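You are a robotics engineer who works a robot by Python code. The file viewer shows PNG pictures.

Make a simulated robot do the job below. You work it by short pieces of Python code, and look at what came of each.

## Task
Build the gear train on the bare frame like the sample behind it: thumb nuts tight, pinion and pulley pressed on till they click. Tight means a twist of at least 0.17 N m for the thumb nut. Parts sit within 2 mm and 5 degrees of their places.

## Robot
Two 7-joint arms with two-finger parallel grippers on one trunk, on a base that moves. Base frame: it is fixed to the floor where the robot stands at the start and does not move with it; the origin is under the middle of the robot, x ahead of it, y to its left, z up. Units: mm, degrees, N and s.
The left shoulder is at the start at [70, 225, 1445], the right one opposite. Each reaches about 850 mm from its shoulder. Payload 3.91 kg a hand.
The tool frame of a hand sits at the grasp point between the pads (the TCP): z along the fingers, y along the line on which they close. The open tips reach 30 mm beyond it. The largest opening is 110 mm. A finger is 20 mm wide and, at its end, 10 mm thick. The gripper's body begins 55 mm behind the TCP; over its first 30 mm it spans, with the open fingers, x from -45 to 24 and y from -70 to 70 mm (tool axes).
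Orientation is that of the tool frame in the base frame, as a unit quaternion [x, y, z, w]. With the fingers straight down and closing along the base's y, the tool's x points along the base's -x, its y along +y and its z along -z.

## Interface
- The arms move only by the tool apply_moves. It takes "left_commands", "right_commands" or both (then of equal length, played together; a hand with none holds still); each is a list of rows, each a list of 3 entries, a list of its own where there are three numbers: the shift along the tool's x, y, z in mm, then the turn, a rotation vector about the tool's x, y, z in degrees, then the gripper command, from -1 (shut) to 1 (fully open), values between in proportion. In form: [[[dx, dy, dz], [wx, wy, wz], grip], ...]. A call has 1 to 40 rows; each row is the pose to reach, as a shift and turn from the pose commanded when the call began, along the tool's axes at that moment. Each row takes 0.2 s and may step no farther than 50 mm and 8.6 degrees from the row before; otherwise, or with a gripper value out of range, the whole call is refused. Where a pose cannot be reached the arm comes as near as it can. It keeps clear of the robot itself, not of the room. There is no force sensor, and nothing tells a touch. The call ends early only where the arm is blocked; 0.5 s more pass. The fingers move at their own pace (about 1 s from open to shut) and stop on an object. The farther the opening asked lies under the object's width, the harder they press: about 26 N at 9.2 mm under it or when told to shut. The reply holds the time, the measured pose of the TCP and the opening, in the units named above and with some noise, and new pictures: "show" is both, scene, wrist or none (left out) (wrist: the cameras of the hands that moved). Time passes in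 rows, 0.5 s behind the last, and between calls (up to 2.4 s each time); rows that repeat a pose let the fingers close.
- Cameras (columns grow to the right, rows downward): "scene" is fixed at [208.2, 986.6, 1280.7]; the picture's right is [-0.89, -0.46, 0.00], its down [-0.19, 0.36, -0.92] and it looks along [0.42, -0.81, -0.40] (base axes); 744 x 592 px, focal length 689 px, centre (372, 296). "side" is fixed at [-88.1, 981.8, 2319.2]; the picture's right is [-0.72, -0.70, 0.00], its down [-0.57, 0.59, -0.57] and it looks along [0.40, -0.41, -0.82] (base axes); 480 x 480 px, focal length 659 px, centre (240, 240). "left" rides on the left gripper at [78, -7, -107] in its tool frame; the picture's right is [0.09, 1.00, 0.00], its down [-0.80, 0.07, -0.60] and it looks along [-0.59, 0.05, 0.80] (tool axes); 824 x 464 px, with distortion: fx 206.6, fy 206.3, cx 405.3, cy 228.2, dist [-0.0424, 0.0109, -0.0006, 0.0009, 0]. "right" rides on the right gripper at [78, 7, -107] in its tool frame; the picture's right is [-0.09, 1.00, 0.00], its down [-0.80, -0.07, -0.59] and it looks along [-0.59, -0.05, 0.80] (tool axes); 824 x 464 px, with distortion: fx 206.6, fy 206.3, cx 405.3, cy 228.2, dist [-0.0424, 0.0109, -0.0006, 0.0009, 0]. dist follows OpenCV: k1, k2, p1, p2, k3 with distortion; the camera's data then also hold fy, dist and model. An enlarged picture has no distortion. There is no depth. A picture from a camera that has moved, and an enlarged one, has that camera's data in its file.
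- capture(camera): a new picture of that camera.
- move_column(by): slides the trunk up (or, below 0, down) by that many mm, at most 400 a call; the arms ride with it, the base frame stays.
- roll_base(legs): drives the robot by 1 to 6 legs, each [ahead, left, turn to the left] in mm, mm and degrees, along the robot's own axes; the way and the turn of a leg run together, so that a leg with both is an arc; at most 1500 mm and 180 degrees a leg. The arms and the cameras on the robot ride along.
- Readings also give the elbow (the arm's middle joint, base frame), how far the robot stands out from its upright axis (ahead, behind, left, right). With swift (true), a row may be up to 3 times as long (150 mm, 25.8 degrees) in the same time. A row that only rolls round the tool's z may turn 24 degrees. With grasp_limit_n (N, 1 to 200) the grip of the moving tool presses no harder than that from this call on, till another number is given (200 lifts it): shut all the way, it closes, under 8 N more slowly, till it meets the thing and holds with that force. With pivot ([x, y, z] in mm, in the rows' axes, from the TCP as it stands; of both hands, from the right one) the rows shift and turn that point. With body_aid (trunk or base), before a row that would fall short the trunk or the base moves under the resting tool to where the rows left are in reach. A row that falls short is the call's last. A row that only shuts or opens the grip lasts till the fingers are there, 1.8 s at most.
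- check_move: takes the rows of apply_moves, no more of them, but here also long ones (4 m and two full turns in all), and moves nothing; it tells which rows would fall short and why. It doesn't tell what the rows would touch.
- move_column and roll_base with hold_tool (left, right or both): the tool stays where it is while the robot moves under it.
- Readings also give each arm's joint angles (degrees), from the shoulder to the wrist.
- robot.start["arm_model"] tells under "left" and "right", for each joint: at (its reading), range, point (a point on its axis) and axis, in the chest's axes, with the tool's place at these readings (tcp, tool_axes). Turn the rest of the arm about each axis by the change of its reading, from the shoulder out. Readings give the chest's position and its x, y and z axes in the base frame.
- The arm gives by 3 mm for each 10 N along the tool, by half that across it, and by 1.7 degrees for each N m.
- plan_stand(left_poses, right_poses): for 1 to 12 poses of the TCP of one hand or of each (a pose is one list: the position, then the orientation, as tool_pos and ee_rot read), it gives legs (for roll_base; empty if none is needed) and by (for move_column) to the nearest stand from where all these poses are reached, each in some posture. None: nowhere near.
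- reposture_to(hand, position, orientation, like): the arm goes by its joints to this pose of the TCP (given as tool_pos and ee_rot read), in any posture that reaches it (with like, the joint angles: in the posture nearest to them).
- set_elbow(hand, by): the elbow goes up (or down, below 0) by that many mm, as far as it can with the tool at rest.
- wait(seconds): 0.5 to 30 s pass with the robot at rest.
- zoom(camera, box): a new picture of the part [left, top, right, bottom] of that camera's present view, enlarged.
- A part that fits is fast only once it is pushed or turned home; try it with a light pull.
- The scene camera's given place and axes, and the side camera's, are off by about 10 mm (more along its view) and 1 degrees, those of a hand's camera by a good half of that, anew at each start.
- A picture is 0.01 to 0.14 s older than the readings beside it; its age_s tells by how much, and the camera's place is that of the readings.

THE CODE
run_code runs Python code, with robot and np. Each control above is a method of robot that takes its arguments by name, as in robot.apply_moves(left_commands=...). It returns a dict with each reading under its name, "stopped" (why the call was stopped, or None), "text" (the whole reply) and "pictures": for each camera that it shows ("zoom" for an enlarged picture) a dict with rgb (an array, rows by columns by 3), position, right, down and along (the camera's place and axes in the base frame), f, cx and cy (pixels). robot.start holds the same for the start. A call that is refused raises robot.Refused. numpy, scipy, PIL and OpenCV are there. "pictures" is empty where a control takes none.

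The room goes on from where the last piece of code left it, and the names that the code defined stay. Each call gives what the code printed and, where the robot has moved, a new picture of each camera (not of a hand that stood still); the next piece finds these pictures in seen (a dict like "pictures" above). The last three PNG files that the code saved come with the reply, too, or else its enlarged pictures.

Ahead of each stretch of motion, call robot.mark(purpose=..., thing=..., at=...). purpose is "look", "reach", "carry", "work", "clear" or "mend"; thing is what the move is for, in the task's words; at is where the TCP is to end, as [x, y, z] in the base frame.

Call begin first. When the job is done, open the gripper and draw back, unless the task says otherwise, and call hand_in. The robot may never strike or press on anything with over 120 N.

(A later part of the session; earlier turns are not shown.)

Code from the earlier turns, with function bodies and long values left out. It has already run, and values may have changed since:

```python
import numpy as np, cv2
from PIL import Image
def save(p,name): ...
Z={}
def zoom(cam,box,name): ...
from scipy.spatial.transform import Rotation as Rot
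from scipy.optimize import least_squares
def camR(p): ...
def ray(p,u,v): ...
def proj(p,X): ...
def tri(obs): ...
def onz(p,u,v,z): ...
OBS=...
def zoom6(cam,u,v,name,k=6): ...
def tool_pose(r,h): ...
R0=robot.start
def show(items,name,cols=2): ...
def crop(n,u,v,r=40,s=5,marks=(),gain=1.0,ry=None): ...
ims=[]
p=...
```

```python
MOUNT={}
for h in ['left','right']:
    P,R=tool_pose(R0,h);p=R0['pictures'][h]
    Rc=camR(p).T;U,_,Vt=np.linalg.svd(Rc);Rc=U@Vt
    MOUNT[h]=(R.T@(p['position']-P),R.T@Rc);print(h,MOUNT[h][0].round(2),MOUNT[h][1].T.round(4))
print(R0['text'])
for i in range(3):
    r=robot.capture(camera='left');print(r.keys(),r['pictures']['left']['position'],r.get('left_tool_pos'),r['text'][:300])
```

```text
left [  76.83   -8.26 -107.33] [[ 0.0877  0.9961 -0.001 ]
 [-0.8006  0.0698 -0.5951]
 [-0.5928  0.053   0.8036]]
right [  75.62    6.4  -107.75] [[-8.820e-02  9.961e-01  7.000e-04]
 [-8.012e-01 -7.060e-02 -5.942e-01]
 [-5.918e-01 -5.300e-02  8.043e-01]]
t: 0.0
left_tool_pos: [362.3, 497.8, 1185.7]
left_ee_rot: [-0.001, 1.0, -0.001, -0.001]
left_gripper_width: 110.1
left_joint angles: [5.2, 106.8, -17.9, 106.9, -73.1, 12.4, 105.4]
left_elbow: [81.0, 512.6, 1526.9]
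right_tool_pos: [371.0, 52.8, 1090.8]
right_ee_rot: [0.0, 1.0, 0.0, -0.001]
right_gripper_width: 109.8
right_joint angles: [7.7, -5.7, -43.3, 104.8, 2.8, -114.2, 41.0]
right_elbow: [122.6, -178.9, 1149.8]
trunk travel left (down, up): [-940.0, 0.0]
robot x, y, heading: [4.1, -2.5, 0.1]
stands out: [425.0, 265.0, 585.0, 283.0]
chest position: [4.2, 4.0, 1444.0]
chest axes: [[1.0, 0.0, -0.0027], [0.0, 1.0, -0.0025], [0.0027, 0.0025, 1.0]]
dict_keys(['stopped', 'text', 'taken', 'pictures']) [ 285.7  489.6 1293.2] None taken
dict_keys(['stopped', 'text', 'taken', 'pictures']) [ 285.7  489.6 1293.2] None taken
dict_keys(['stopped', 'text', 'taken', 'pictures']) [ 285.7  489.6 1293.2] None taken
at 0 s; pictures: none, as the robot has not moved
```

```python
MOUNT['left']=(np.array([78.,-7,-107]),MOUNT['left'][1]);MOUNT['right']=(np.array([78.,7,-107]),MOUNT['right'][1])
def orth(M):
    U,_,Vt=np.linalg.svd(M);return U@Vt
def whichcam(p):
    if 'cam' in p: return p['cam']
    for c in ['scene','side','left','right']:
        if np.linalg.norm(p['position']-R0['pictures'][c]['position'])<0.5: return c
for n,p in Z.items(): p['cam']=whichcam(p)
def zoom(cam,box,name,sv=False):
    p=dict(robot.zoom(camera=cam,box=[int(round(b)) for b in box])['pictures']['zoom']);p['cam']=cam
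    if sv: save(p,name+'.png')
    Z[name]=p; return p
CAMS=['scene','side','left','right']
DEL={c:np.zeros(6) for c in CAMS}
def truepose(p,D=None):
    D=(DEL if D is None else D)[p['cam']]
    Rc=orth(camR(p).T)
    return np.array(p['position'],float)+Rc@D[:3],Rc@Rot.from_rotvec(np.radians(D[3:])).as_matrix()
def toolof(p):
    t,Rm=MOUNT[p['cam']];R=orth(camR(p).T)@Rm.T
    return np.array(p['position'],float)-R@t,R
def pj(p,X,D=None):
    o,Rc=truepose(p,D);c=(np.array(X,float)-o)@Rc
    return np.stack([p['cx']+p['f']*c[...,0]/c[...,2],p['cy']+p['f']*c[...,1]/c[...,2]],-1)
def ry(p,u,v):
    o,Rc=truepose(p);d=Rc@np.array([(u-p['cx'])/p['f'],(v-p['cy'])/p['f'],1.]);return o,d/np.linalg.norm(d)
def onz(n,u,v,z):
    o,d=ry(Z[n],u,v);return o+d*(z-o[2])/d[2]
def tri(obs):
    A=np.zeros((3,3));b=np.zeros(3);rs=[]
    for n,u,v in obs:
        o,d=ry(Z[n],u,v);M=np.eye(3)-np.outer(d,d);A+=M;b+=M@o;rs.append((o,M))
    X=np.linalg.solve(A,b);return X,[float(round(np.linalg.norm(M@(X-o)),2)) for o,M in rs]
OBS['sp1_top']=OBS['sp1_top'][:3]
OBS['postR_top']=[('f2',463.5,106),('r_a',205,347),('l_f',39,321)]
OBS['postL_top']=[('f1',269.5,128),('tip_right1',751,392)]
OBS['k_top']=[('f2',401,209),('r_a',298,322),('l_f',218,311)]
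OBS['b_top']=[('f2',391,266),('tip_right1',335,433),('l_f',318,287)]
OBS['y_top']=[('f2',320.5,316),('tip_right1',430.5,436),('l_f',438,308)]
OBS['r_top']=[('f2',319.5,369),('l_f',518,282)]
OBS['w_top']=[('f2',253,409),('l_f',610,303)]
OBS['m_top']=[('f1',312,249),('l_f',715.5,232)]
OBS['c_nearL']=[('f1',409,409),('tip_right1',732,211),('tip_left-1',313,139)]
OBS['c_nearR']=[('f2',607,295),('tip_right1',54,339),('l_f',58,132)]
OBS['c_farR']=[('f2',341,258),('r_a',179,336),('l_f',183,334)]
OBS['bolt1']=[('f1',323,548),('tip_left-1',368,143)]
OBS['bluebox1']=[('p_c',440,212),('sd_a',309,254),('l_a',221,414)]
OBS['bluebox2']=[('p_c',625,236),('sd_a',408,304),('l_a',194,349)]
OBS['bluebox3']=[('p_c',668,188),('sd_a',454,254),('l_a',133,352)]
# fingertip corners: (picture, hand, tool-x sign, tool-y, u, v)
FING=[('tip_left-1','left',1,-55,390,173),('tip_left-1','left',-1,-55,409,309),('tip_left1','left',1,55,424.5,183.5),('tip_left1','left',-1,55,380,309),
('tip_right-1','right',1,-55,452.5,163),('tip_right-1','right',-1,-55,491,282),('tip_right1','right',1,55,415.5,163),('tip_right1','right',-1,55,399,290),
('sc_f','left',-1,-55,300,296),('sc_f','left',1,-55,386,303),('sc_f','right',1,-55,677,303)]
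TP0={'left':toolof(Z['tip_left1']),'right':toolof(Z['tip_right1'])}
def BA(OBS,verbose=True):
    names=list(OBS)
    x0=np.r_[np.concatenate([DEL[c] for c in CAMS]),9.5,30,np.concatenate([tri(OBS[k])[0] for k in names])]
    def res(x,det=False):
        D={c:x[6*i:6*i+6] for i,c in enumerate(CAMS)};hw,tz=x[24:26];X=x[26:].reshape(-1,3);r=[];dd={}
        for k,Xk in zip(names,X):
            for n,u,v in OBS[k]:
                e=pj(Z[n],Xk,D)-[u,v];r+=list(e/1.0);dd[(k,n)]=e
        for n,h,sx,y,u,v in FING:
            P,R=TP0[h] if Z[n]['cam'] in('scene','side') else toolof(Z[n])
            e=pj(Z[n],P+R@np.array([sx*hw,y,tz]),D)-[u,v];r+=list(e/2.5);dd[(n,h,sx,y)]=e
        for c in CAMS:
            s=[10,10,15,1,1,1] if c in('scene','side') else [4,4,6,.5,.5,.5]
            r+=list(D[c]/s)
        r+=[(hw-9.7)/.5,(tz-29.7)/.4]
        return dd if det else np.array(r)
    s=least_squares(res,x0,loss='soft_l1')
    for i,c in enumerate(CAMS): DEL[c]=s.x[6*i:6*i+6].copy()
    PT=dict(zip(names,s.x[26:].reshape(-1,3)))
    if verbose:
        for c in CAMS: print(c,DEL[c].round(2))
        print(s.x[24:26])
        for k in names: print(k,PT[k].round(1))
        for k,e in res(s.x,True).items():
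            if np.linalg.norm(e)>1.5: print('res',k,e.round(1))
    return PT
PT=BA(OBS)
```

```text
scene [ 1.49 -6.82  2.13 -0.47 -0.01  0.18]
side [  1.56   3.13 -10.71   0.42  -0.02  -0.39]
left [ 0.76  0.14  3.21  0.33 -0.16 -0.37]
right [-3.97  3.59 -9.41 -0.34 -0.07  0.18]
[ 9.58736627 29.73502686]
postR_top [563.3  80.9 891.9]
postL_top [536.7 285.5 892.1]
k_top [562.  123.9 880.7]
b_top [550.7 156.3 880.8]
y_top [554.4 189.1 880.8]
r_top [542.8 215.5 881.2]
w_top [547.6 240.4 881.1]
m_top [538.1 260.1 850.6]
c_nearL [499.1 295.2 839.6]
c_nearR [529.6  62.6 839.2]
c_farR [599.9  71.9 838.9]
yel_top [465.6 410.7 814.2]
nut1_top [466.5 510.9 813.4]
blue_top [639.  385.4 813.8]
red_top [748.1 391.4 811.5]
sp1_top [750.6 563.6 834.2]
sp2_top [847.1 520.6 833.6]
nut2_top [858.8 435.  809.4]
pin_top [767.6  57.  809.6]
blk_top [ 827.  -134.2  819.2]
bolt1 [513.2 306.  807.6]
bluebox1 [769.8 -17.5 854.5]
bluebox2 [706.8 -29.5 852.6]
bluebox3 [712.8 -74.5 853.6]
res ('postR_top', 'f2') [1.6 0.3]
res ('c_nearL', 'tip_left-1') [-3.2  0.9]
res ('blue_top', 'l_b') [0.8 1.9]
res ('red_top', 'l_b') [0.5 2. ]
res ('bluebox1', 'l_a') [22.  -1.6]
res ('bluebox2', 'l_a') [-1.9  0.5]
res ('sc_f', 'left', -1, -55) [ 0.6 -1.8]
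at 0 s; pictures: none, as the robot has not moved
```

```python
OBS['bluebox1']=OBS['bluebox1'][:2]
PT=BA(OBS,False)
def zon(n,u,v,xy):
    o,d=ry(Z[n],u,v);t=((np.array(xy[:2])-o[:2])@d[:2])/(d[:2]@d[:2]);X=o+t*d;return X[2]
def sc(n,X): o,Rc=truepose(Z[n]);return ((np.array(X)-o)@Rc)[2]/Z[n]['f']
print('white',onz('sd_a',167,93,812).round(1),'pulley',onz('sd_a',100,188,814).round(1))
print('cover holes z=819',[onz('cov',u,v,819).round(1) for u,v in [(201,478),(264,385),(334,347),(348,296),(425,247),(448,190),(521,130)]])
print('cover L hole',tri([('cov',201,478),('sd_b',366,103),('l_a',634,317)]))
print('cover R hole',tri([('cov',521,130),('l_a',375,325)]))
print('collars', [round(zon(n,u,v,PT[k]),1) for k,n,u,v in [('w_top','f1',311,239),('r_top','f1',375.5,171),('y_top','f1',378,91),('b_top','f2',389,344),('k_top','f2',399,261)]])
print('pin dia',17*sc('f1',PT['w_top']),'post',29*sc('f1',PT['postL_top']),'collar',34*sc('f1',PT['r_top']))
print('yel OD',149*sc('p_b',PT['yel_top']),'small',70*sc('p_b',PT['yel_top']),'hole',15*sc('p_b',PT['yel_top']),'nut',96*sc('p_b',PT['nut1_top']),24*sc('p_b',PT['nut1_top']))
print('blue',151*sc('p_b',PT['blue_top']),'pinion',55*sc('p_c',PT['pin_top']),'black',96*sc('sd_a',PT['blk_top']),24*sc('sd_a',PT['blk_top']),'pulley',56*sc('sd_a',[900,0,814]),'white',55*sc('sd_a',[900,-100,814]),'red',43*sc('sd_b',PT['red_top']))
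print('spacer',52*sc('p_a',PT['sp1_top']),23*sc('p_a',PT['sp1_top']))
for nm,o in {'sample nutL':[('s_a',194,144),('sd_c',94,277)],'sample nutR':[('s_b',466,83),('sd_c',350,37)],'s_pulley':[('s_b',336,122),('sd_c',293,76)],'s_w':[('s_a',332,126),('sd_c',149,235)],'s_b':[('s_b',287,270),('sd_c',264,143)],'s_corner':[('s_a',371,520),('sd_c',139,397)]}.items(): print(nm,tri(o))
print('bottle',tri([('p_a',529,90),('sd_b',179,173),('l_b',441,403)]),'jar',tri([('p_b',149,160),('sd_b',288,275),('l_b',439,243)]))
print('redbox',tri([('f2',724,26),('l_c',374,163)]))
print('wall corner',tri([('p_c',139,129),('z3',330,-25)]) if False else onz('p_c',139,129,799), onz('p_a',0,256,799),onz('p_a',358,0,799))
print('table edge',onz('p_b',693,590,799),onz('z2',652,590,799),onz('l_c',127,33,799))
print('sample box corner',onz('p_a',644,122,799),onz('p_a',432,83,799),onz('p_c',190,446,799))
```

```text
white [941.8 -79.2 812. ] pulley [914.5   4.2 814. ]
cover holes z=819 [array([672.2, 291.4, 819. ]), array([683.2, 245.9, 819. ]), array([678.3, 221.2, 819. ]), array([689.3, 195.7, 819. ]), array([685.9, 162.6, 819. ]), array([697.4, 129.9, 819. ]), array([698.3,  87.3, 819. ])]
cover L hole (array([670.5759938 , 292.87876609, 819.57793374]), [0.77, 0.36, 1.02])
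cover R hole (array([698.06558169,  87.67891048, 819.12570438]), [0.1, 0.1])
collars [np.float64(841.4), np.float64(848.0), np.float64(854.0), np.float64(860.7), np.float64(867.0)]
pin dia 3.733898435151204 post 6.049761467937532 collar 7.61686756662531
yel OD 44.59143144799509 small 20.948994639997697 hole 4.489070279999506 nut 25.703829519178626 6.4259573797946565
blue 50.754032884690524 pinion 17.688433934867106 black 56.28606897628088 14.07151724407022 pulley 32.50959468497729 white 32.57457709221407 red 39.57139176307332
spacer 14.48365946568199 6.406233994436265
sample nutL (array([824.52872011, 321.60673686, 962.57828823]), [0.2, 0.2])
sample nutR (array([850.44846955, 118.00175323, 962.78126942]), [0.2, 0.2])
s_pulley (array([848.9058313 , 160.89834571, 967.05773654]), [0.35, 0.35])
s_w (array([834.291532  , 277.14041594, 949.40264269]), [0.37, 0.37])
s_b (array([837.71661889, 193.16518803, 949.50709041]), [0.21, 0.21])
s_corner (array([787.27824565, 330.85206879, 906.86674865]), [0.24, 0.24])
bottle (array([687.50192985, 493.61418447, 906.76804553]), [1.76, 0.7, 1.9]) jar (array([569.60841409, 481.29693017, 858.94520062]), [0.21, 1.8, 1.99])
redbox (array([529.60837728, -22.13605751, 883.8329273 ]), [0.64, 0.64])
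wall corner [ 994.5281061  -173.46244606  799.        ] [907.25308206 513.78543375 799.        ] [931.58410587 329.4557459  799.        ]
table edge [388.76466508 505.80825714 799.        ] [419.05627573 273.99351475 799.        ] [ 486.46265288 -247.98446785  799.        ]
sample box corner [775.91885357 351.3954595  799.        ] [861.6290971  364.72364549 799.        ] [809.86583961  78.16533237 799.        ]
at 0 s; pictures: none, as the robot has not moved
```

```python
print('wall',[onz('sd_a',u,v,799).round(1) for u,v in [(190,0),(110,72),(35,141)]],[onz('sd_b',u,v,799).round(1) for u,v in [(130,0),(0,122)]])
AM=R0['arm_model']
def fk(h,q,full=False):
    m=AM[h];R=np.eye(3);t=np.zeros(3);pts=[];axs=[]
    for i in range(7):
        a=np.array(m['axis'][i]);a=a/np.linalg.norm(a);p=np.array(m['point'][i])
        pts.append(R@p+t);axs.append(R@a)
        Ri=Rot.from_rotvec(a*np.radians(q[i]-m['at'][i])).as_matrix()
        t=R@(p-Ri@p)+t;R=R@Ri
    P=R@np.array(m['tcp'])+t;Rt=R@orth(np.array(m['tool_axes']).T)
    return (P,Rt,np.array(pts),np.array(axs)) if full else (P,Rt)
def ik(h,P,R,q0,it=60,center=0.0):
    q=np.array(q0,float);rg=np.array(AM[h]['range']);mid=rg.mean(1);half=(rg[:,1]-rg[:,0])/2
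    for k in range(it):
        p,r,pts,axs=fk(h,q,True)
        e=np.r_[P-p,200*Rot.from_matrix(R@r.T).as_rotvec()]
        J=np.vstack([np.cross(axs,p-pts).T,200*axs.T])
        Ji=J.T@np.linalg.inv(J@J.T+25*np.eye(6))
        dq=Ji@e
        if center and k<it-8:
            g=-((q-mid)/half)**7;dq+=center*(np.eye(7)-Ji@J)@g
        n=np.abs(dq).max()
        if n>0.3:dq*=0.3/n
        q=np.clip(q+np.degrees(dq),rg[:,0],rg[:,1])
    p,r=fk(h,q);err=np.linalg.norm(np.r_[P-p,200*Rot.from_matrix(R@r.T).as_rotvec()])
    return q,err,np.minimum(q-rg[:,0],rg[:,1]-q).min()
RD=np.diag([-1.,1,-1])
def ori(yaw,tilt=0,roll=0):
    # tilt>0: fingers lean away from the camera side (hand body toward the camera side)
    return Rot.from_euler('z',yaw,degrees=True).as_matrix()@RD@Rot.from_euler('y',-tilt,degrees=True).as_matrix()@Rot.from_euler('x',roll,degrees=True).as_matrix()
print(ori(0,15).round(2))
for h in ['left','right']:
    pts=np.array(AM[h]['point']);print(np.linalg.norm(np.diff(pts,axis=0),axis=1).round(1))
def pose(P,R): return list(map(float,P))+list(map(float,Rot.from_matrix(R).as_quat()))
RP=[([768,57,831],ori(45)),([938,-79,835],ori(7,15)),([827,-134,836],ori(45)),([912,4,835],ori(7,8)),([538,260,872],ori(97)),([547,240,930],ori(97,15)),([562,124,930],ori(97)),([563,81,915],ori(0))]
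LP=[([748,391,835],ori(0)),([639,385,835],ori(45)),([466,411,835],ori(60)),([750,564,850],ori(0)),([845,520,850],ori(7,8)),([466,511,835],ori(0)),([857,435,835],ori(7,8)),([543,215,930],ori(97)),([550,156,890],ori(97)),([563,81,930],ori(45))]
r=robot.plan_stand(left_poses=[pose(*a) for a in LP],right_poses=[pose(*a) for a in RP]);print(r['text'])
print('base front',onz('left0',0,0,0) if False else '')
```

```text
wall [array([ 995.9, -154.5,  799. ]), array([987.4, -76.6, 799. ]), array([978.7,  -5. , 799. ])] [array([930.5, 359.5, 799. ]), array([907.3, 536.8, 799. ])]
[[-0.97  0.    0.26]
 [ 0.    1.    0.  ]
 [-0.26  0.   -0.97]]
[ 70.   90.  210.9 285.7  75.   55. ]
[ 70.   90.  210.9 285.7  75.1  55. ]
legs: [[450.0, 150.0, 0.0]]
by: 0.0
base front
at 0 s; pictures: scene, side
```

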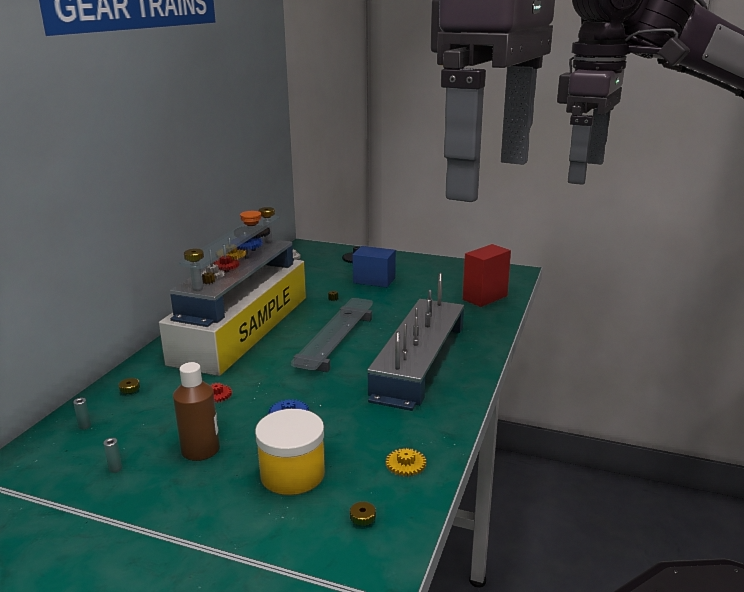

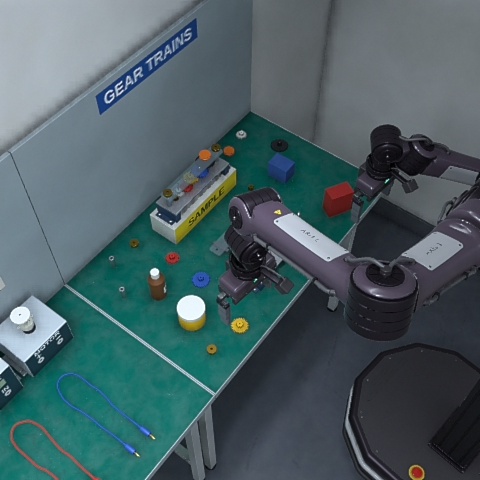

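```python
zoom('side',[300,300,480,480],'base',True)
zoom('left',[130,0,480,150],'base_l',True)
zoom('right',[270,0,620,200],'base_r',True)
import itertools,time
t0=time.time()
def chest(dx,dy,dz,hd=0): return np.array([4.2+dx,4+dy,1444-dz]),Rot.from_euler('z',hd,degrees=True).as_matrix()
def evalstand(dx,dy,dz,hd=0):
    c,Rc=chest(dx,dy,dz,hd);out=[]
    for h,L in (('right',RP),('left',LP)):
        o=[]
        for P,R in L:
            best=-99
            for q0 in ([10,20,-20,100,0,-80,40],[5,80,-18,100,-60,12,90]):
                q,e,m=ik(h,Rc.T@(np.array(P)-c),Rc.T@R,q0,40,0.2)
                best=max(best,m if e<1 else -min(e,98))
            o.append(int(best))
        out.append(o)
    return out
for s in [(250,150,150),(250,150,300),(300,150,100),(300,150,200),(350,150,100),(400,150,50)]:
    print(s,evalstand(*s),round(time.time()-t0))
```

```text
(250, 150, 150) [[17, 28, 25, 22, 12, 19, 17, 4], [17, 17, 12, 17, 30, 18, 29, 1, 8, 1]] 4
(250, 150, 300) [[13, 24, 9, 16, 12, 22, 15, -70], [9, -41, -85, 5, 8, -17, 9, 7, -98, -98]] 8
(300, 150, 100) [[22, 33, 30, 25, 18, 17, 15, 15], [22, 22, 19, 23, 32, 22, 29, 13, 17, 9]] 12
(300, 150, 200) [[13, 26, 11, 20, 8, 20, 13, -14], [11, 10, 0, 8, 18, 7, 20, -28, 0, -35]] 17
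(350, 150, 100) [[23, 30, 26, 24, 18, 22, 15, 13], [21, 21, 15, 22, 28, 20, 27, 11, 18, 9]] 20
(400, 150, 50) [[30, 38, 32, 28, 27, 31, 21, 20], [25, 30, 24, 25, 29, 29, 29, 17, 28, 18]] 24
at 0 s; pictures: base.png, base_l.png, base_r.png
```

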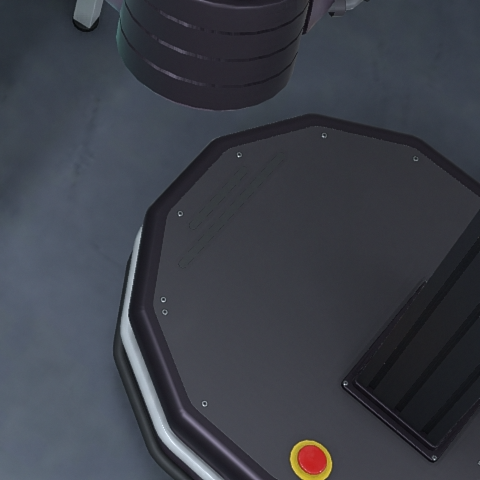

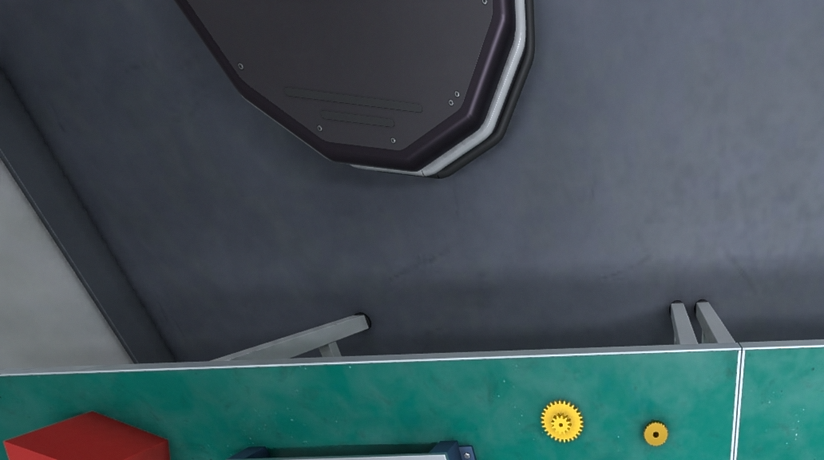

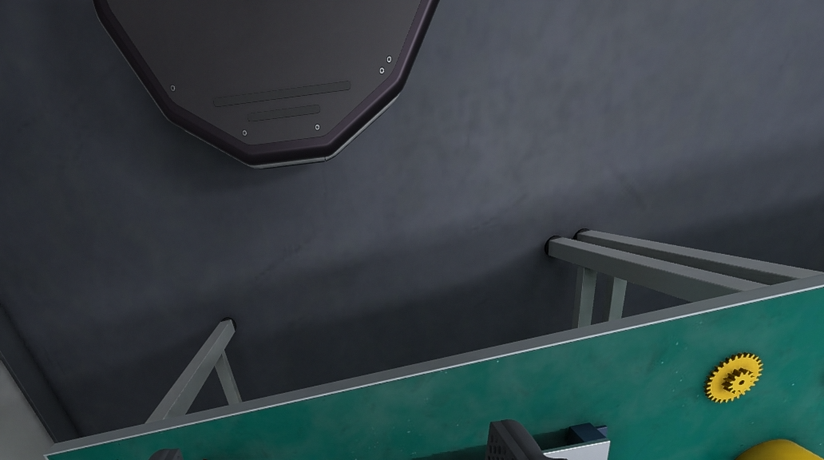

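```python
s,_=tri([('base',180,213),('base_l',393,140),('base_r',318,127)]);print('screw',s,_)
print('legs',onz('base_l',364,322,0),onz('base_l',678,308,0),onz('base_r',229,326,0),onz('base_r',553,245,0))
print('column foot',onz('base',346,383,s[2]),onz('base',434,458,s[2]),onz('base',427,280,s[2]))
print('rim',onz('base_l',440,177,s[2]-100),onz('base_r',255,167,s[2]-100),onz('base_l',534,30,s[2]-100))
print('crossbar',tri([('base_r',222,350),('base_l',330,346)]))
```

```text
screw [219.06192448  54.76679884 269.75069705] [0.22, 0.9, 1.07]
legs [ 554.34490203 -211.15674658    0.        ] [449.95263032 566.38381929   0.        ] [ 555.50806751 -205.30279172    0.        ] [451.39760259 569.73871129   0.        ]
column foot [-52.46851145  85.60394683 269.75069705] [-174.87926489   86.29179236  269.75069705] [-49.17238342 -88.20928089 269.75069705]
rim [255.91566606  87.6382894  169.75069705] [256.34495088 -63.79861212 169.75069705] [ 53.45321519 271.91411161 169.75069705]
crossbar (array([ 563.60901103, -188.16245452,  199.81803757]), [4.58, 4.58])
at 0 s; pictures: none, as the robot has not moved
```

```python
r=robot.check_move(right_commands=[[[0,0,50],[0,0,-45],1],[[-100,0,150],[0,0,-90],1]]);print({k:v for k,v in r.items() if k!='pictures'})
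for s in [(320,130,60),(320,170,60),(350,130,60),(350,170,30),(380,140,0),(380,140,50)]:
    print(s,evalstand(*s))
```

```text
{'stopped': None, 'text': "right hand would fall short: row 1, 2 (row 1: the arm would meet the robot's body; short by 36.0 mm and 32.0 degrees; another posture of the arm reaches the last pose; with body_aid the robot looks for a place from which the rows are in reach)", 'right hand would fall short': "row 1, 2 (row 1: the arm would meet the robot's body; short by 36.0 mm and 32.0 degrees; another posture of the arm reaches the last pose; with body_aid the robot looks for a place from which the rows are in reach)"}
(320, 130, 60) [[25, 36, 33, 30, 20, 21, 16, 21], [25, 20, 24, 31, 34, 31, 31, 19, 25, 16]]
(320, 170, 60) [[26, 35, 35, 31, 25, 23, 17, 21], [25, 23, 24, 28, 32, 28, 30, 20, 23, 15]]
(350, 130, 60) [[26, 37, 32, 29, 22, 26, 17, 22], [24, 19, 23, 28, 32, 29, 30, 16, 26, 16]]
(350, 170, 30) [[30, 40, 37, 34, 29, 33, 24, 23], [27, 29, 28, 29, 33, 33, 32, 25, 29, 20]]
(380, 140, 0) [[31, 44, 37, 36, 25, 36, 29, 29], [29, 40, 31, 33, 35, 40, 37, 26, 37, 26]]
(380, 140, 50) [[29, 38, 32, 29, 25, 32, 20, 23], [25, 26, 25, 26, 31, 30, 30, 17, 28, 18]]
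at 0 s; pictures: scene, side
```

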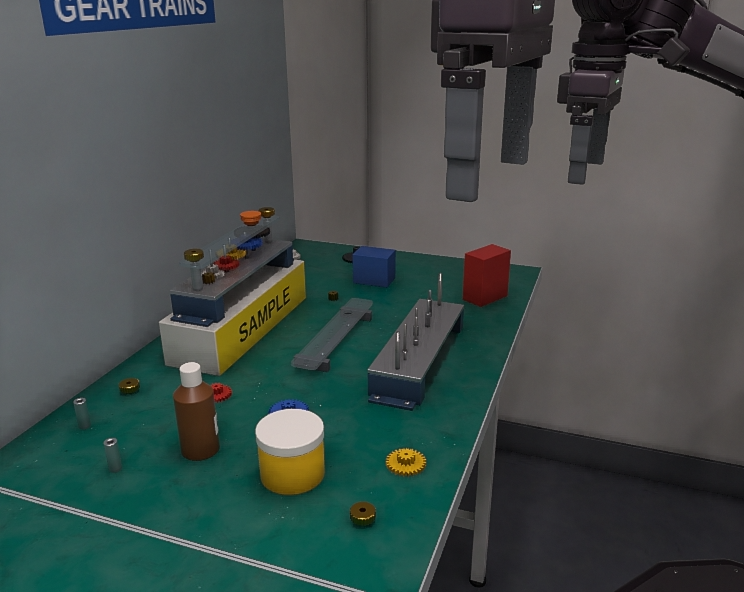

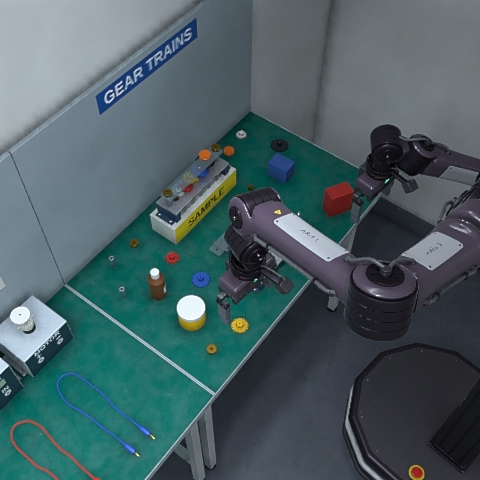

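```python
LOG=[]
def brief(r):
    for k in ['t','stopped','left_tool_pos','left_ee_rot','left_gripper_width','left_joint angles','left_elbow','right_tool_pos','right_ee_rot','right_gripper_width','right_joint angles','right_elbow','robot x, y, heading','chest position']:
        if k in r: print(k,r[k])
robot.mark(purpose='reach',thing='pinion',at=[701,213,1011])
r=robot.roll_base(legs=[[330,160,0]]);print(r['text']);LOG.append(r)
```

```text
t: 3.1
left_tool_pos: [688.5, 662.3, 1183.4]
left_ee_rot: [-0.004, 1.0, -0.001, -0.002]
left_gripper_width: 110.1
left_joint angles: [4.9, 106.7, -17.6, 106.6, -73.3, 12.4, 105.3]
left_elbow: [408.4, 674.9, 1527.6]
right_tool_pos: [703.7, 216.3, 1089.8]
right_ee_rot: [-0.004, 1.0, -0.001, -0.002]
right_gripper_width: 109.8
right_joint angles: [7.8, -5.8, -43.2, 104.6, 2.8, -114.2, 40.9]
right_elbow: [454.4, -18.8, 1151.8]
trunk travel left (down, up): [-940.0, 0.0]
robot x, y, heading: [328.8, 162.4, 0.4]
stands out: [427.0, 265.0, 586.0, 282.0]
chest position: [334.2, 166.7, 1444.4]
chest axes: [[1.0, 0.0071, -0.0037], [-0.0071, 1.0, -0.0032], [0.0037, 0.0033, 1.0]]
at 3 s; pictures: scene, right, left, side
```

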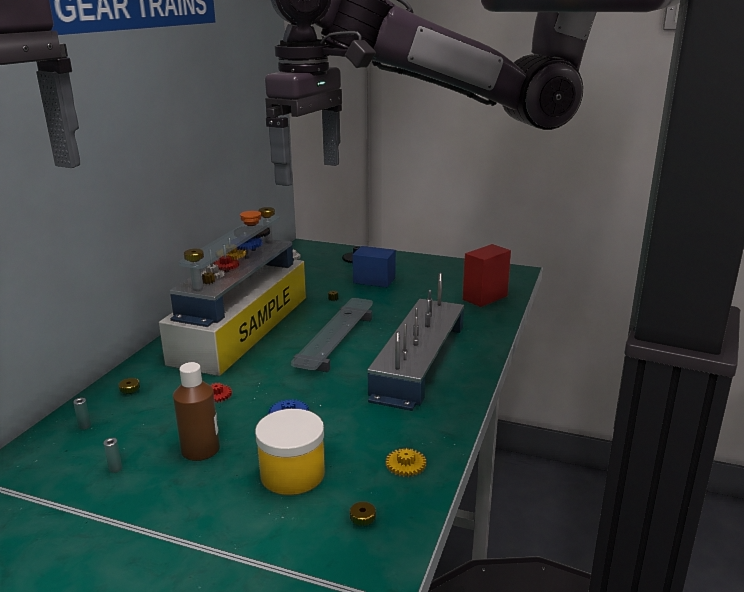

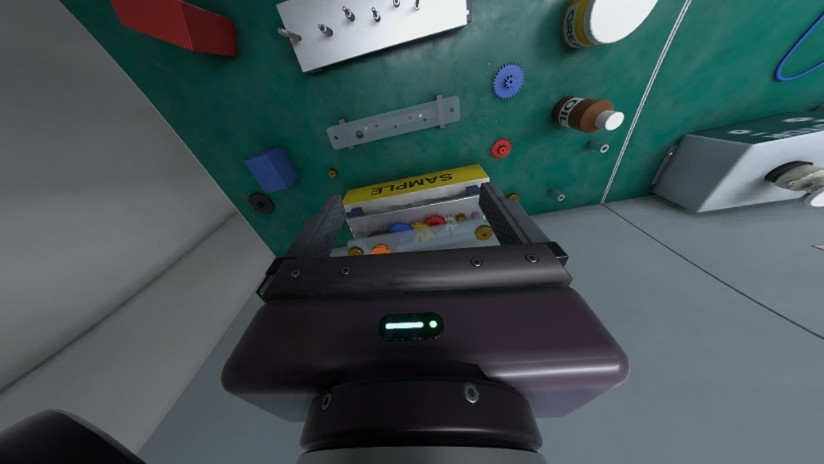

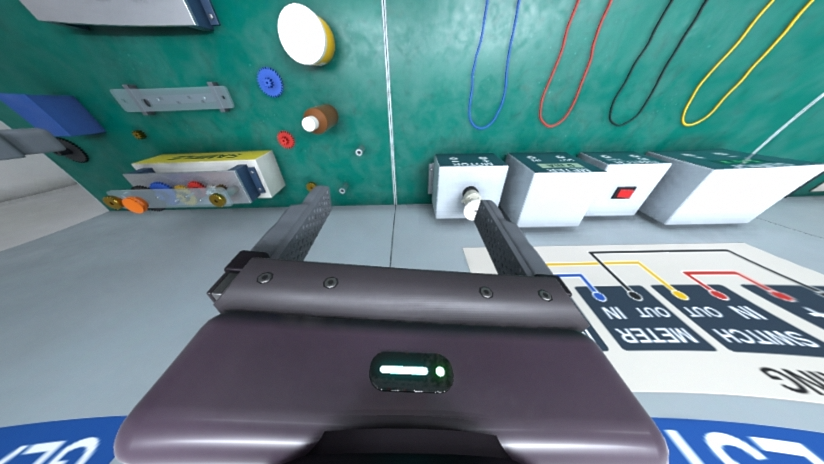

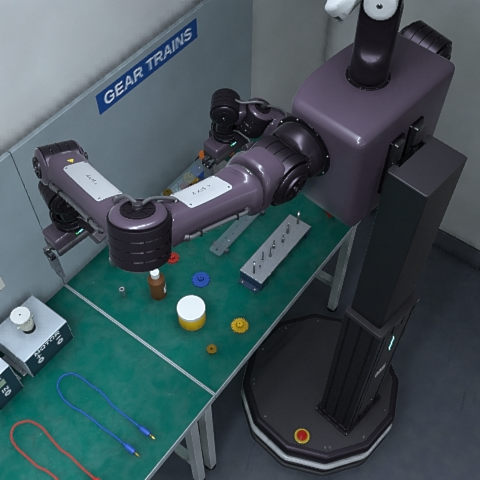

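```python
for h in ['left','right']:
    p=dict(seen[h]);p['cam']=h;P,R=toolof(p);print(h,P.round(1),r[h+'_tool_pos'],Rot.from_matrix(R).as_quat().round(4))
zoom('right',[272,0,432,75],'r1_f',True)
zoom('right',[318,85,468,165],'r1_cov',True)
zoom('right',[340,185,500,262],'r1_s',True)
```

```text
left [ 688.9  661.8 1184.7] [688.5, 662.3, 1183.4] [-0.0053  1.     -0.0025 -0.0031]
right [ 703.4  217.4 1091.4] [703.7, 216.3, 1089.8] [-4.2e-03  1.0e+00 -7.0e-04 -1.4e-03]
at 3 s; pictures: r1_f.png, r1_cov.png, r1_s.png
```

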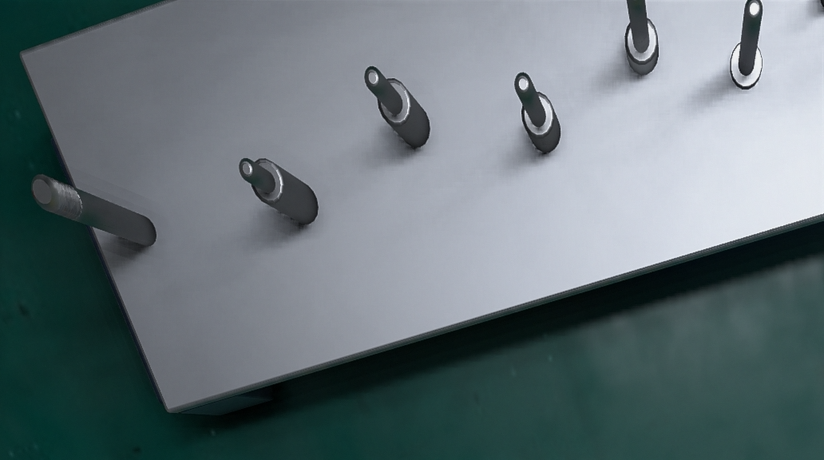

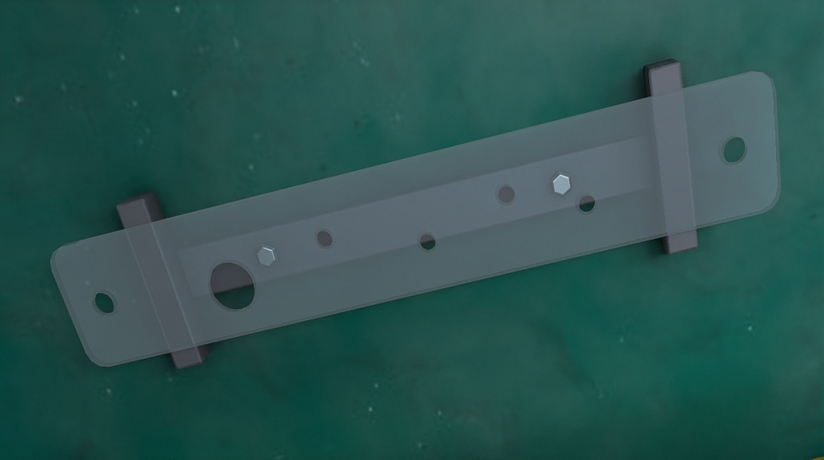

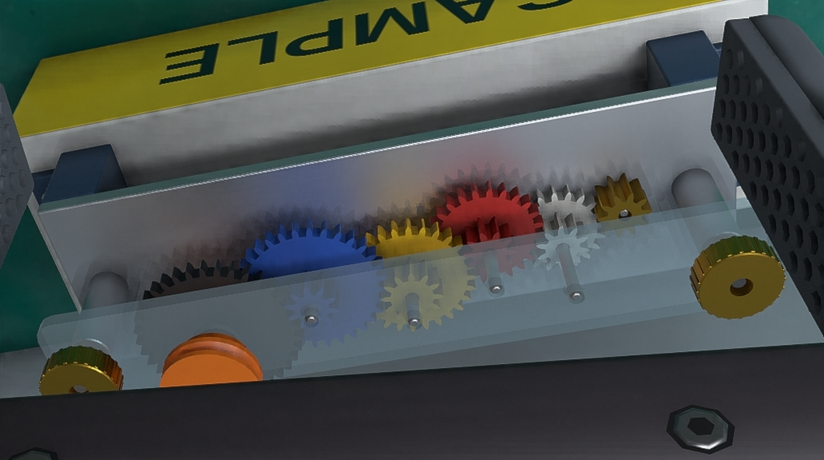

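```python
zoom('side',[235,208,315,288],'sd_f',True)
zoom('right',[230,135,370,220],'r1_p',True)
zoom('right',[475,55,645,210],'r1_l',True)
```

```text
at 3 s; pictures: sd_f.png, r1_p.png, r1_l.png
```

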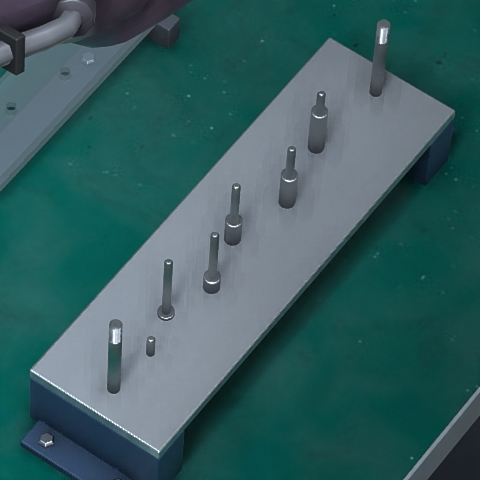

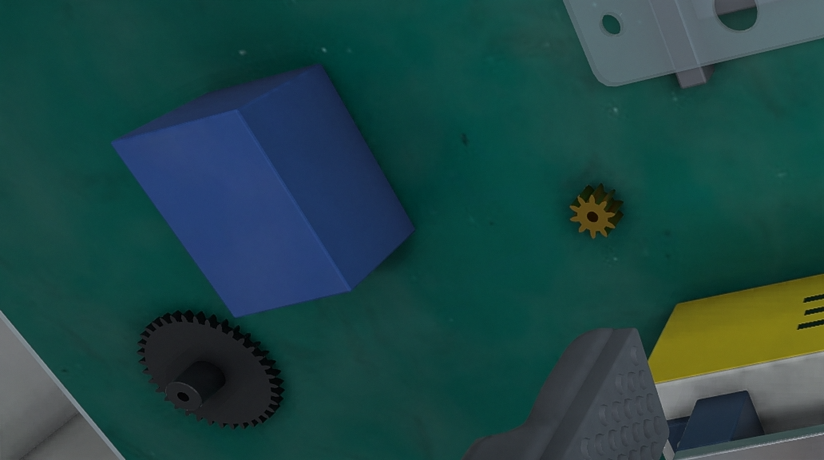

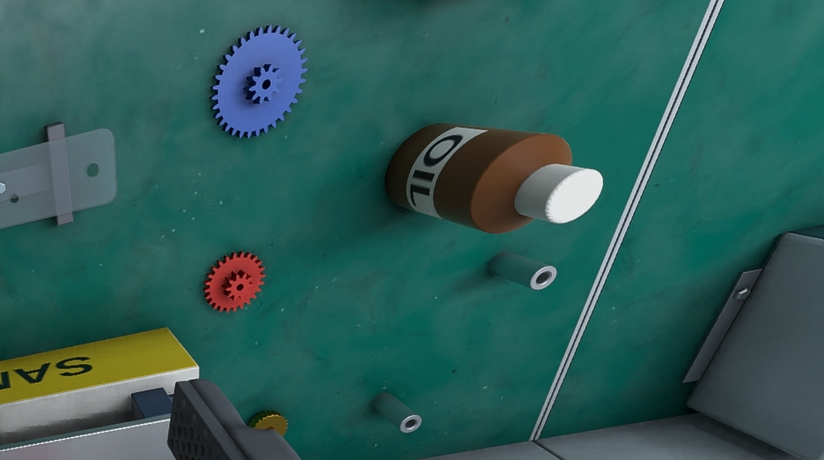

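```python
zoom('left',[245,60,385,205],'l1_p',True)
zoom('left',[95,75,245,150],'l1_cov',True)
zoom('right',[350,0,487,60],'r1_f2',True)
```

```text
at 3 s; pictures: l1_p.png, l1_cov.png, r1_f2.png
```

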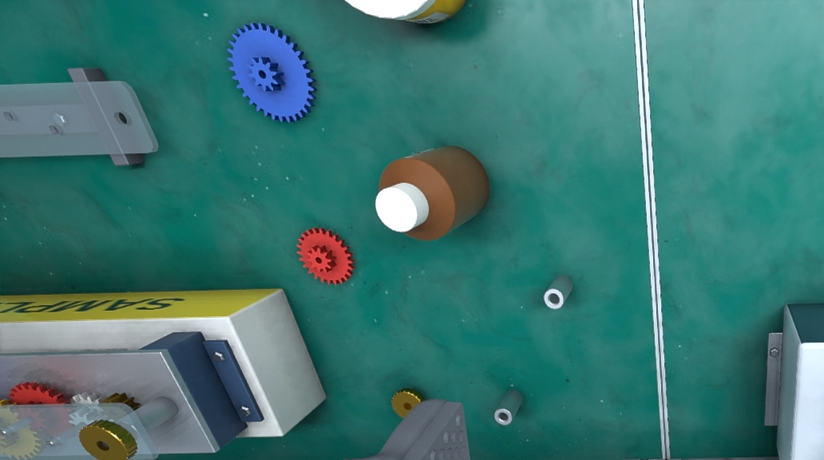

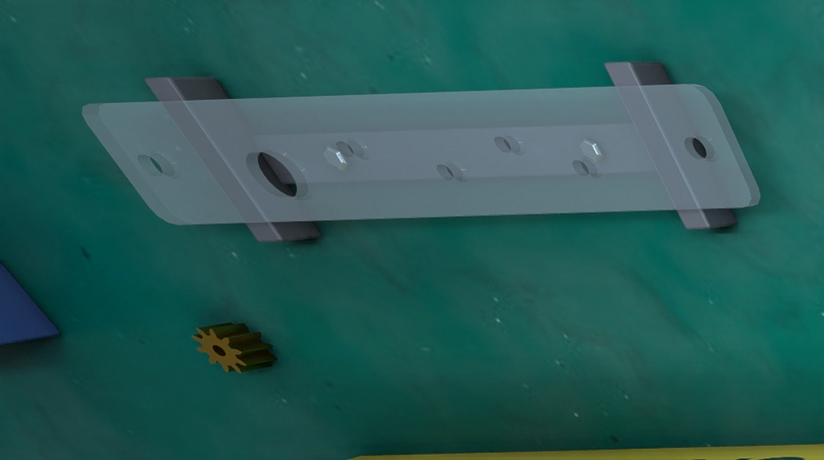

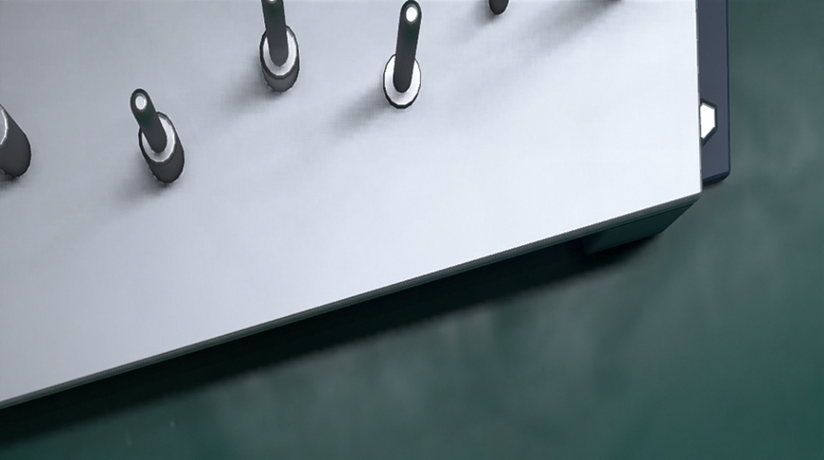

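```python
def add(k,*o): OBS.setdefault(k,[]).extend(o)
add('postR_top',('r1_f',42.5,190.5),('sd_f',383.5,23))
add('k_top',('r1_f',246.5,169),('sd_f',322,93))
add('b_top',('r1_f',372.5,77),('sd_f',291.5,148))
add('y_top',('r1_f2',140.5,102),('sd_f',236.5,185.5))
add('w_top',('r1_f2',411,14),('sd_f',168.5,261.5))
add('r_top',('sd_f',215,234.5));add('m_top',('sd_f',150.5,338));add('postL_top',('sd_f',116,324))
add('c_nearR',('r1_f',20,53),('sd_f',456,112));add('c_farR',('r1_f',168,411),('sd_f',331,37));add('c_nearL',('sd_f',158,454))
add('c_farL',('f1',89,352),('r1_f2',702,192),('sd_f',29,371))
add('pin_top',('r1_p',592.5,216.5),('l1_cov',219,350),('cov',362,74.5))
add('blk_top',('r1_p',183.5,397))
add('bluebox1',('r1_p',350,291));add('bluebox2',('r1_p',238,110));add('bluebox3',('r1_p',112,143))
add('blue_top',('r1_l',266.5,84),('l1_p',262.5,74));add('red_top',('r1_l',240.5,287),('l1_p',319,260.5))
add('sp1_top',('r1_l',544,277.5),('l1_p',554,298.5));add('sp2_top',('r1_l',411,424),('l1_p',504,417))
add('covL',('cov',201,478),('r1_cov',735,150),('l1_cov',695,146.5))
add('covR',('cov',521,130),('r1_cov',103.5,302),('l1_cov',150,163))
add('covK',('cov',448,190),('r1_cov',231,285),('l1_cov',271,174))
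add('covb1',('cov',297,434),('r1_cov',562,184),('l1_cov',590,146));add('covb2',('cov',450,264),('r1_cov',266,256),('l1_cov',334,156))
add('s_nutL',('s_a',194,144),('sd_c',94,277),('r1_s',741,286),('l1_p',103.5,445))
add('s_w',('s_a',332,126),('sd_c',149,235),('r1_s',577,297));add('s_b',('s_b',287,270),('sd_c',264,143),('r1_s',311,319))
ST={}
def skey(p): return (p['cam'],)+tuple(np.round(p['position'],1))+tuple(np.round(p['right'],4)) if p['cam'] in('left','right') else None
def truepose(p,D=None,S=None):
    D=(DEL if D is None else D)[p['cam']]
    if '_Rc' not in p: p['_Rc']=orth(camR(p).T);p['_k']=skey(p)
    Rc=p['_Rc'];o=np.array(p['position'],float)
    s=(ST if S is None else S).get(p['_k'])
    if s is not None:
        # station noise: about the TCP
        P,_=toolof(p);Rs=Rot.from_rotvec(np.radians(s[3:])).as_matrix();o=P+s[:3]+Rs@(o-P);Rc=Rs@Rc
    return o+Rc@D[:3],Rc@Rot.from_rotvec(np.radians(D[3:])).as_matrix()
def pjp(p,po,X):
    c=(np.array(X,float)-po[0])@po[1]
    return np.stack([p['cx']+p['f']*c[...,0]/c[...,2],p['cy']+p['f']*c[...,1]/c[...,2]],-1)
def pj(p,X,D=None,S=None):
    if isinstance(p,str):p=Z[p]
    return pjp(p,truepose(p,D,S),X)
def truetool(p,S=None):
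    if isinstance(p,str):p=Z[p]
    P,R=toolof(p);s=(ST if S is None else S).get(skey(p))
    if s is None: return P,R
    return P+s[:3],Rot.from_rotvec(np.radians(s[3:])).as_matrix()@R
FING=[f if len(f)==7 else f+({'left':'tip_left1','right':'tip_right1'}[f[1]],) for f in FING]
LEVEL=[['k_top','b_top','y_top','r_top','w_top'],['postL_top','postR_top'],['c_nearL','c_nearR','c_farL','c_farR'],['covL','covR','covK'],['sp1_top','sp2_top']]
def BA(OBS,verbose=True,sig=(0.7,0.12),thr=2.0):
    names=list(OBS);pics=sorted({o[0] for k in names for o in OBS[k]}|{f[0] for f in FING}|{f[6] for f in FING})
    sts=sorted({skey(Z[n]) for n in pics}-{None})
    x0=np.r_[np.concatenate([DEL[c] for c in CAMS]),9.6,29.7,np.concatenate([ST.get(s,np.zeros(6)) for s in sts]),np.concatenate([tri(OBS[k])[0] for k in names])]
    ns=26+6*len(sts)
    byp={n:([i for i,k in enumerate(names) for o in OBS[k] if o[0]==n],np.array([o[1:3] for k in names for o in OBS[k] if o[0]==n])) for n in pics}
    def res(x,det=False):
        D={c:x[6*i:6*i+6] for i,c in enumerate(CAMS)};hw,tz=x[24:26];S={s:x[26+6*i:32+6*i] for i,s in enumerate(sts)};X=x[ns:].reshape(-1,3);r=[];dd={};cache={}
        def po(n):
            k=Z[n].get('_k',0)
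            k=(Z[n]['cam'],k) if k!=0 else n
            if k not in cache: cache[k]=truepose(Z[n],D,S)
            return cache[k]
        for n in pics:
            I,uv=byp[n]
            if not I: continue
            e=pjp(Z[n],po(n),X[I])-uv;r.append(e.ravel()/0.8)
            if det:
                for i,ee in zip(I,e): dd[(names[i],n)]=ee
        for n,h,sx,y,u,v,ref in FING:
            P,R=truetool(Z[ref] if Z[n]['cam'] in('scene','side') else Z[n],S)
            e=pjp(Z[n],po(n),P+R@np.array([sx*hw,y,tz]))-[u,v];r.append(e/2.0);dd[(n,h,sx,y)]=e
        for c in CAMS: r.append(D[c]/([10,10,15,1,1,1] if c in('scene','side') else [4,4,6,.5,.5,.5]))
        for s in sts: r.append(S[s]/np.repeat(sig,3))
        for L in LEVEL:
            z=np.array([X[names.index(k),2] for k in L if k in names]);r.append((z-z.mean())/0.1)
        r.append([(hw-9.7)/.5,(tz-29.7)/.4])
        return dd if det else np.concatenate(r)
    s=least_squares(res,x0,loss='soft_l1',f_scale=2,x_scale='jac',max_nfev=25)
    for i,c in enumerate(CAMS): DEL[c]=s.x[6*i:6*i+6].copy()
    for i,k in enumerate(sts): ST[k]=s.x[26+6*i:32+6*i].copy()
    PT=dict(zip(names,s.x[ns:].reshape(-1,3)))
    if verbose:
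        for c in CAMS: print(c,DEL[c].round(2))
        for k in sts: print(k[:4],ST[k].round(2))
        print(s.x[24:26])
        for k in names: print(k,PT[k].round(1))
    for k,e in res(s.x,True).items():
        if np.linalg.norm(e)>thr: print('res',k,e.round(1))
    return PT
np.set_printoptions(suppress=True,legacy='1.25')
t0=time.time();PT=BA(OBS);print(time.time()-t0)
```

```text
scene [ 1.49 -4.93  2.02 -0.3  -0.06  0.36]
side [  2.8    6.17 -11.44   0.55  -0.09  -0.37]
left [ 0.73 -0.67  2.95  0.02 -0.16 -0.38]
right [-2.97  3.37 -9.78 -0.44 -0.38  0.13]
('left', 285.7, 489.6, 1293.2) [-0.04 -0.02 -0.5  -0.06  0.04 -0.01]
('left', 611.6, 654.5, 1292.2) [ 0.08 -0.79 -0.33  0.06 -0.03  0.06]
('right', 295.6, 59.2, 1198.7) [ 0.02  0.24  0.57  0.1  -0.11  0.02]
('right', 625.7, 223.9, 1198.6) [-0.02  0.49  0.25 -0.06  0.08 -0.04]
[ 9.61070807 29.73930305]
postR_top [564.7  80.2 892.4]
postL_top [537.9 285.3 892.4]
k_top [563.3 123.3 881.2]
b_top [551.8 155.9 881.3]
y_top [555.6 188.8 881.2]
r_top [544.3 214.8 881.2]
w_top [549.  239.8 881.2]
m_top [539.7 259.5 850.7]
c_nearL [500.6 295.2 839.5]
c_nearR [531.1  62.  839.4]
c_farR [601.6  71.1 839.4]
yel_top [467.2 410.4 813.8]
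nut1_top [468.2 510.6 812.8]
blue_top [641.  384.8 814. ]
red_top [749.  392.1 813.3]
sp1_top [751.5 564.  835.7]
sp2_top [847.8 521.2 835.7]
nut2_top [859.4 435.6 811.7]
pin_top [768.4  57.7 811.7]
blk_top [ 827.5 -133.3  821.7]
bolt1 [514.9 305.4 807.5]
bluebox1 [771.8 -18.8 855.5]
bluebox2 [707.8 -28.8 854.3]
bluebox3 [714.3 -74.9 855. ]
c_farL [571.2 304.2 839.5]
covL [673.  292.4 820.4]
covR [699.3  87.9 820.4]
covK [698.2 130.8 820.4]
covb1 [679.6 240.2 804.8]
covb2 [692.7 140.6 804.2]
s_nutL [825.4 322.3 964.3]
s_w [836.  277.2 950.9]
s_b [838.9 193.4 951.2]
res ('red_top', 'l_b') [1.5 1.8]
res ('covK', 'r1_cov') [0.4 2.1]
res ('bluebox1', 'sd_a') [ 1.4 -2.1]
res ('c_nearL', 'tip_left-1') [-2.2  0.7]
res ('sc_f', 'left', -1, -55) [ 1.4 -2.2]
res ('sc_f', 'right', 1, -55) [ 1.  -1.8]
12.579770565032959
at 3 s; pictures: none, as the robot has not moved
```

```python
from scipy.ndimage import map_coordinates, gaussian_filter
from scipy.optimize import minimize
def unori(R,yaw0=0):
    # R = Rz(yaw) RD Ry(-tilt) Rx(roll)
    M=R@RD.T   # = Rz(yaw) Ry(-tilt) Rx(-roll)
    y,p,r_=Rot.from_matrix(M).as_euler('ZYX',degrees=True)
    y=(y-yaw0+180)%360-180+yaw0
    return np.array([y,-p,-r_])
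assert np.allclose(unori(ori(30,10,5)),[30,10,5])
def g_of(w): return float(np.clip(w/55.-1,-1,1))
def plan(start,wps,vmax=42,acc=12,wmax=8.0):
    """start: [x,y,z,yaw,tilt,roll,width]; wps: list of dict(p=7vec, r=blend mm, v=speed on the way to it)"""
    Pn=[np.array(start,float)]+[np.array(w['p'],float) for w in wps]
    def L(a,b): return max(np.linalg.norm(a[:3]-b[:3]),np.linalg.norm(a[3:6]-b[3:6])*vmax/wmax,1e-6)
    pts=[Pn[0]];vl=[wps[0].get('v',vmax)];cur=Pn[0]
    for i,w in enumerate(wps):
        b=Pn[i+1];v=w.get('v',vmax)
        if i<len(wps)-1:
            c=Pn[i+2];la=L(Pn[i],b);lb=L(b,c);rr=w.get('r',0)
            ra=min(rr,L(cur,b));rb=min(rr,lb*0.5 if i<len(wps)-2 else lb*0.9)
            a1=b+(Pn[i]-b)*ra/la;b1=b+(c-b)*rb/lb
        else: a1=b;rr=0
        n=max(2,int(L(cur,a1)*4))
        for t in np.linspace(0,1,n)[1:]: pts.append(cur+(a1-cur)*t);vl.append(v)
        cur=a1
        if rr>0:
            n=max(4,int((ra+rb)*4))
            for t in np.linspace(0,1,n)[1:]: pts.append((1-t)**2*a1+2*t*(1-t)*b+t*t*b1);vl.append(max(v,wps[i+1].get('v',vmax)))
            cur=b1
    pts=np.array(pts);ds=np.array([L(a,b) for a,b in zip(pts[:-1],pts[1:])]);v=np.array(vl,float);v[0]=min(v[0],2);v[-1]=min(v[-1],1.5)
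    for i in range(1,len(v)): v[i]=min(v[i],np.sqrt(v[i-1]**2+2*acc*ds[i-1]))
    for i in range(len(v)-2,-1,-1): v[i]=min(v[i],np.sqrt(v[i+1]**2+2*acc*ds[i]))
    T=np.r_[0,np.cumsum(2*ds/(v[1:]+v[:-1]))];n=max(1,int(np.ceil(T[-1])))
    tt=np.linspace(0,T[-1],n+1)[1:]
    return np.array([np.interp(tt,T,pts[:,j]) for j in range(7)]).T
def torows(start,path):
    R=ori(*start[3:6]);out=[]
    for p in path:
        out.append([(R.T@(p[:3]-start[:3])).round(3).tolist(),np.degrees(Rot.from_matrix(R.T@ori(*p[3:6])).as_rotvec()).round(3).tolist(),round(g_of(p[6]),4)])
    return out
CUR={}
def W(*p,**k): return dict(p=np.array(p[0] if len(p)==1 else p,float),**k)
def rd(r,h): 
    P,R=tool_pose(r,h);return np.r_[P,unori(R,CUR[h][3] if h in CUR else 0)]
def report(r,hs):
    if r['stopped']: print('STOPPED',r['stopped']);print(r['text'])
    for h in hs:
        print(h,'t',r['t'],'cmd',CUR[h].round(1),'read-cmd',(rd(r,h)-CUR[h][:6]).round(1),'w',r[h+'_gripper_width'],'q',r[h+'_joint angles'],'elb',r[h+'_elbow'],'chest z',r['chest position'][2])
def run(paths,check=False,**kw):
    global LAST
    n=max(len(p) for p in paths.values())
    paths={h:np.vstack([p]+[p[-1:]]*(n-len(p))) for h,p in paths.items()}
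    if check:
        r=robot.check_move(**{h+'_commands':torows(CUR[h],p[np.unique(np.linspace(0,n-1,min(n,40)).round().astype(int))]) for h,p in paths.items()});print(n,'rows;',r['text']);return r
    k=int(np.ceil(n/40))
    for idx in np.array_split(np.arange(n),k):
        r=robot.apply_moves(**{h+'_commands':torows(CUR[h],p[idx]) for h,p in paths.items()},**kw)
        for h,p in paths.items(): CUR[h]=p[idx[-1]].copy()
        LAST=r;LOG.append({a:b for a,b in r.items() if a!='pictures'});report(r,paths)
        if r['stopped']: break
    return r
def go(h,wps,check=False,pk={},**kw): return run({h:plan(CUR[h],wps,**pk)},check,**kw)
def rect(n,C,half=15,s=16,gain=1.0,R=np.eye(3),draw=None):
    # top-down view: picture right = R x, picture up = R y
    g=(np.arange(2*half*s)+0.5)/s-half;X,Y=np.meshgrid(g,-g)
    uv=pj(n,np.array(C)+X[...,None]*R[:,0]+Y[...,None]*R[:,1])-0.5
    o=cv2.remap(np.asarray(Z[n]['rgb']).astype(np.uint8),uv[...,0].astype(np.float32),uv[...,1].astype(np.float32),cv2.INTER_CUBIC)
    o=np.clip(255*(o/255.)**(1/gain),0,255).astype(np.uint8)
    for k in range(-half,half+1):
        c=int((k+half)*s);l=8 if k%5==0 else 3
        cv2.line(o,(c,0),(c,l),(255,255,0),1);cv2.line(o,(0,c),(l,c),(255,255,0),1)
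    cv2.drawMarker(o,(half*s,half*s),(255,0,255),cv2.MARKER_CROSS,9,1)
    if draw is not None:
        for q in draw: cv2.circle(o,(int((q[0]+half)*s),int((half-q[1])*s)),1,(0,255,255),-1)
    return o
def zoomat(cam,X,name,k=6,sv=False):
    p=dict(robot.capture(camera=cam)['pictures'][cam]);p['cam']=cam
    o,Rc=truepose(p);c=(np.array(X,float)-o)@Rc;x,y=c[0]/c[2],c[1]/c[2]
    if 'dist' in p:
        k1,k2,p1,p2,_=p['dist'];r2=x*x+y*y;f=1+k1*r2+k2*r2*r2;x,y=x*f+2*p1*x*y+p2*(r2+2*x*x),y*f+p1*(r2+2*y*y)+2*p2*x*y
    u,v=p['cx']+p['f']*x,p['cy']+p['f']*y
    H,Wd=p['rgb'].shape[:2];w,h=Wd/k,H/k
    l=min(max(u-w/2,0),Wd-w);t=min(max(v-h/2,0),H-h)
    return zoom(cam,[l,t,l+w,t+h],name,sv)
show([rect('r1_p',PT['pin_top'],15,14,1.5),rect('l1_cov',PT['pin_top'],15,14,1.5),rect('r1_l',PT['red_top'],21,10,1.5),rect('r1_l',PT['blue_top'],30,7,1.3)],'o.png')
```

```text
at 3 s; pictures: o.png
```

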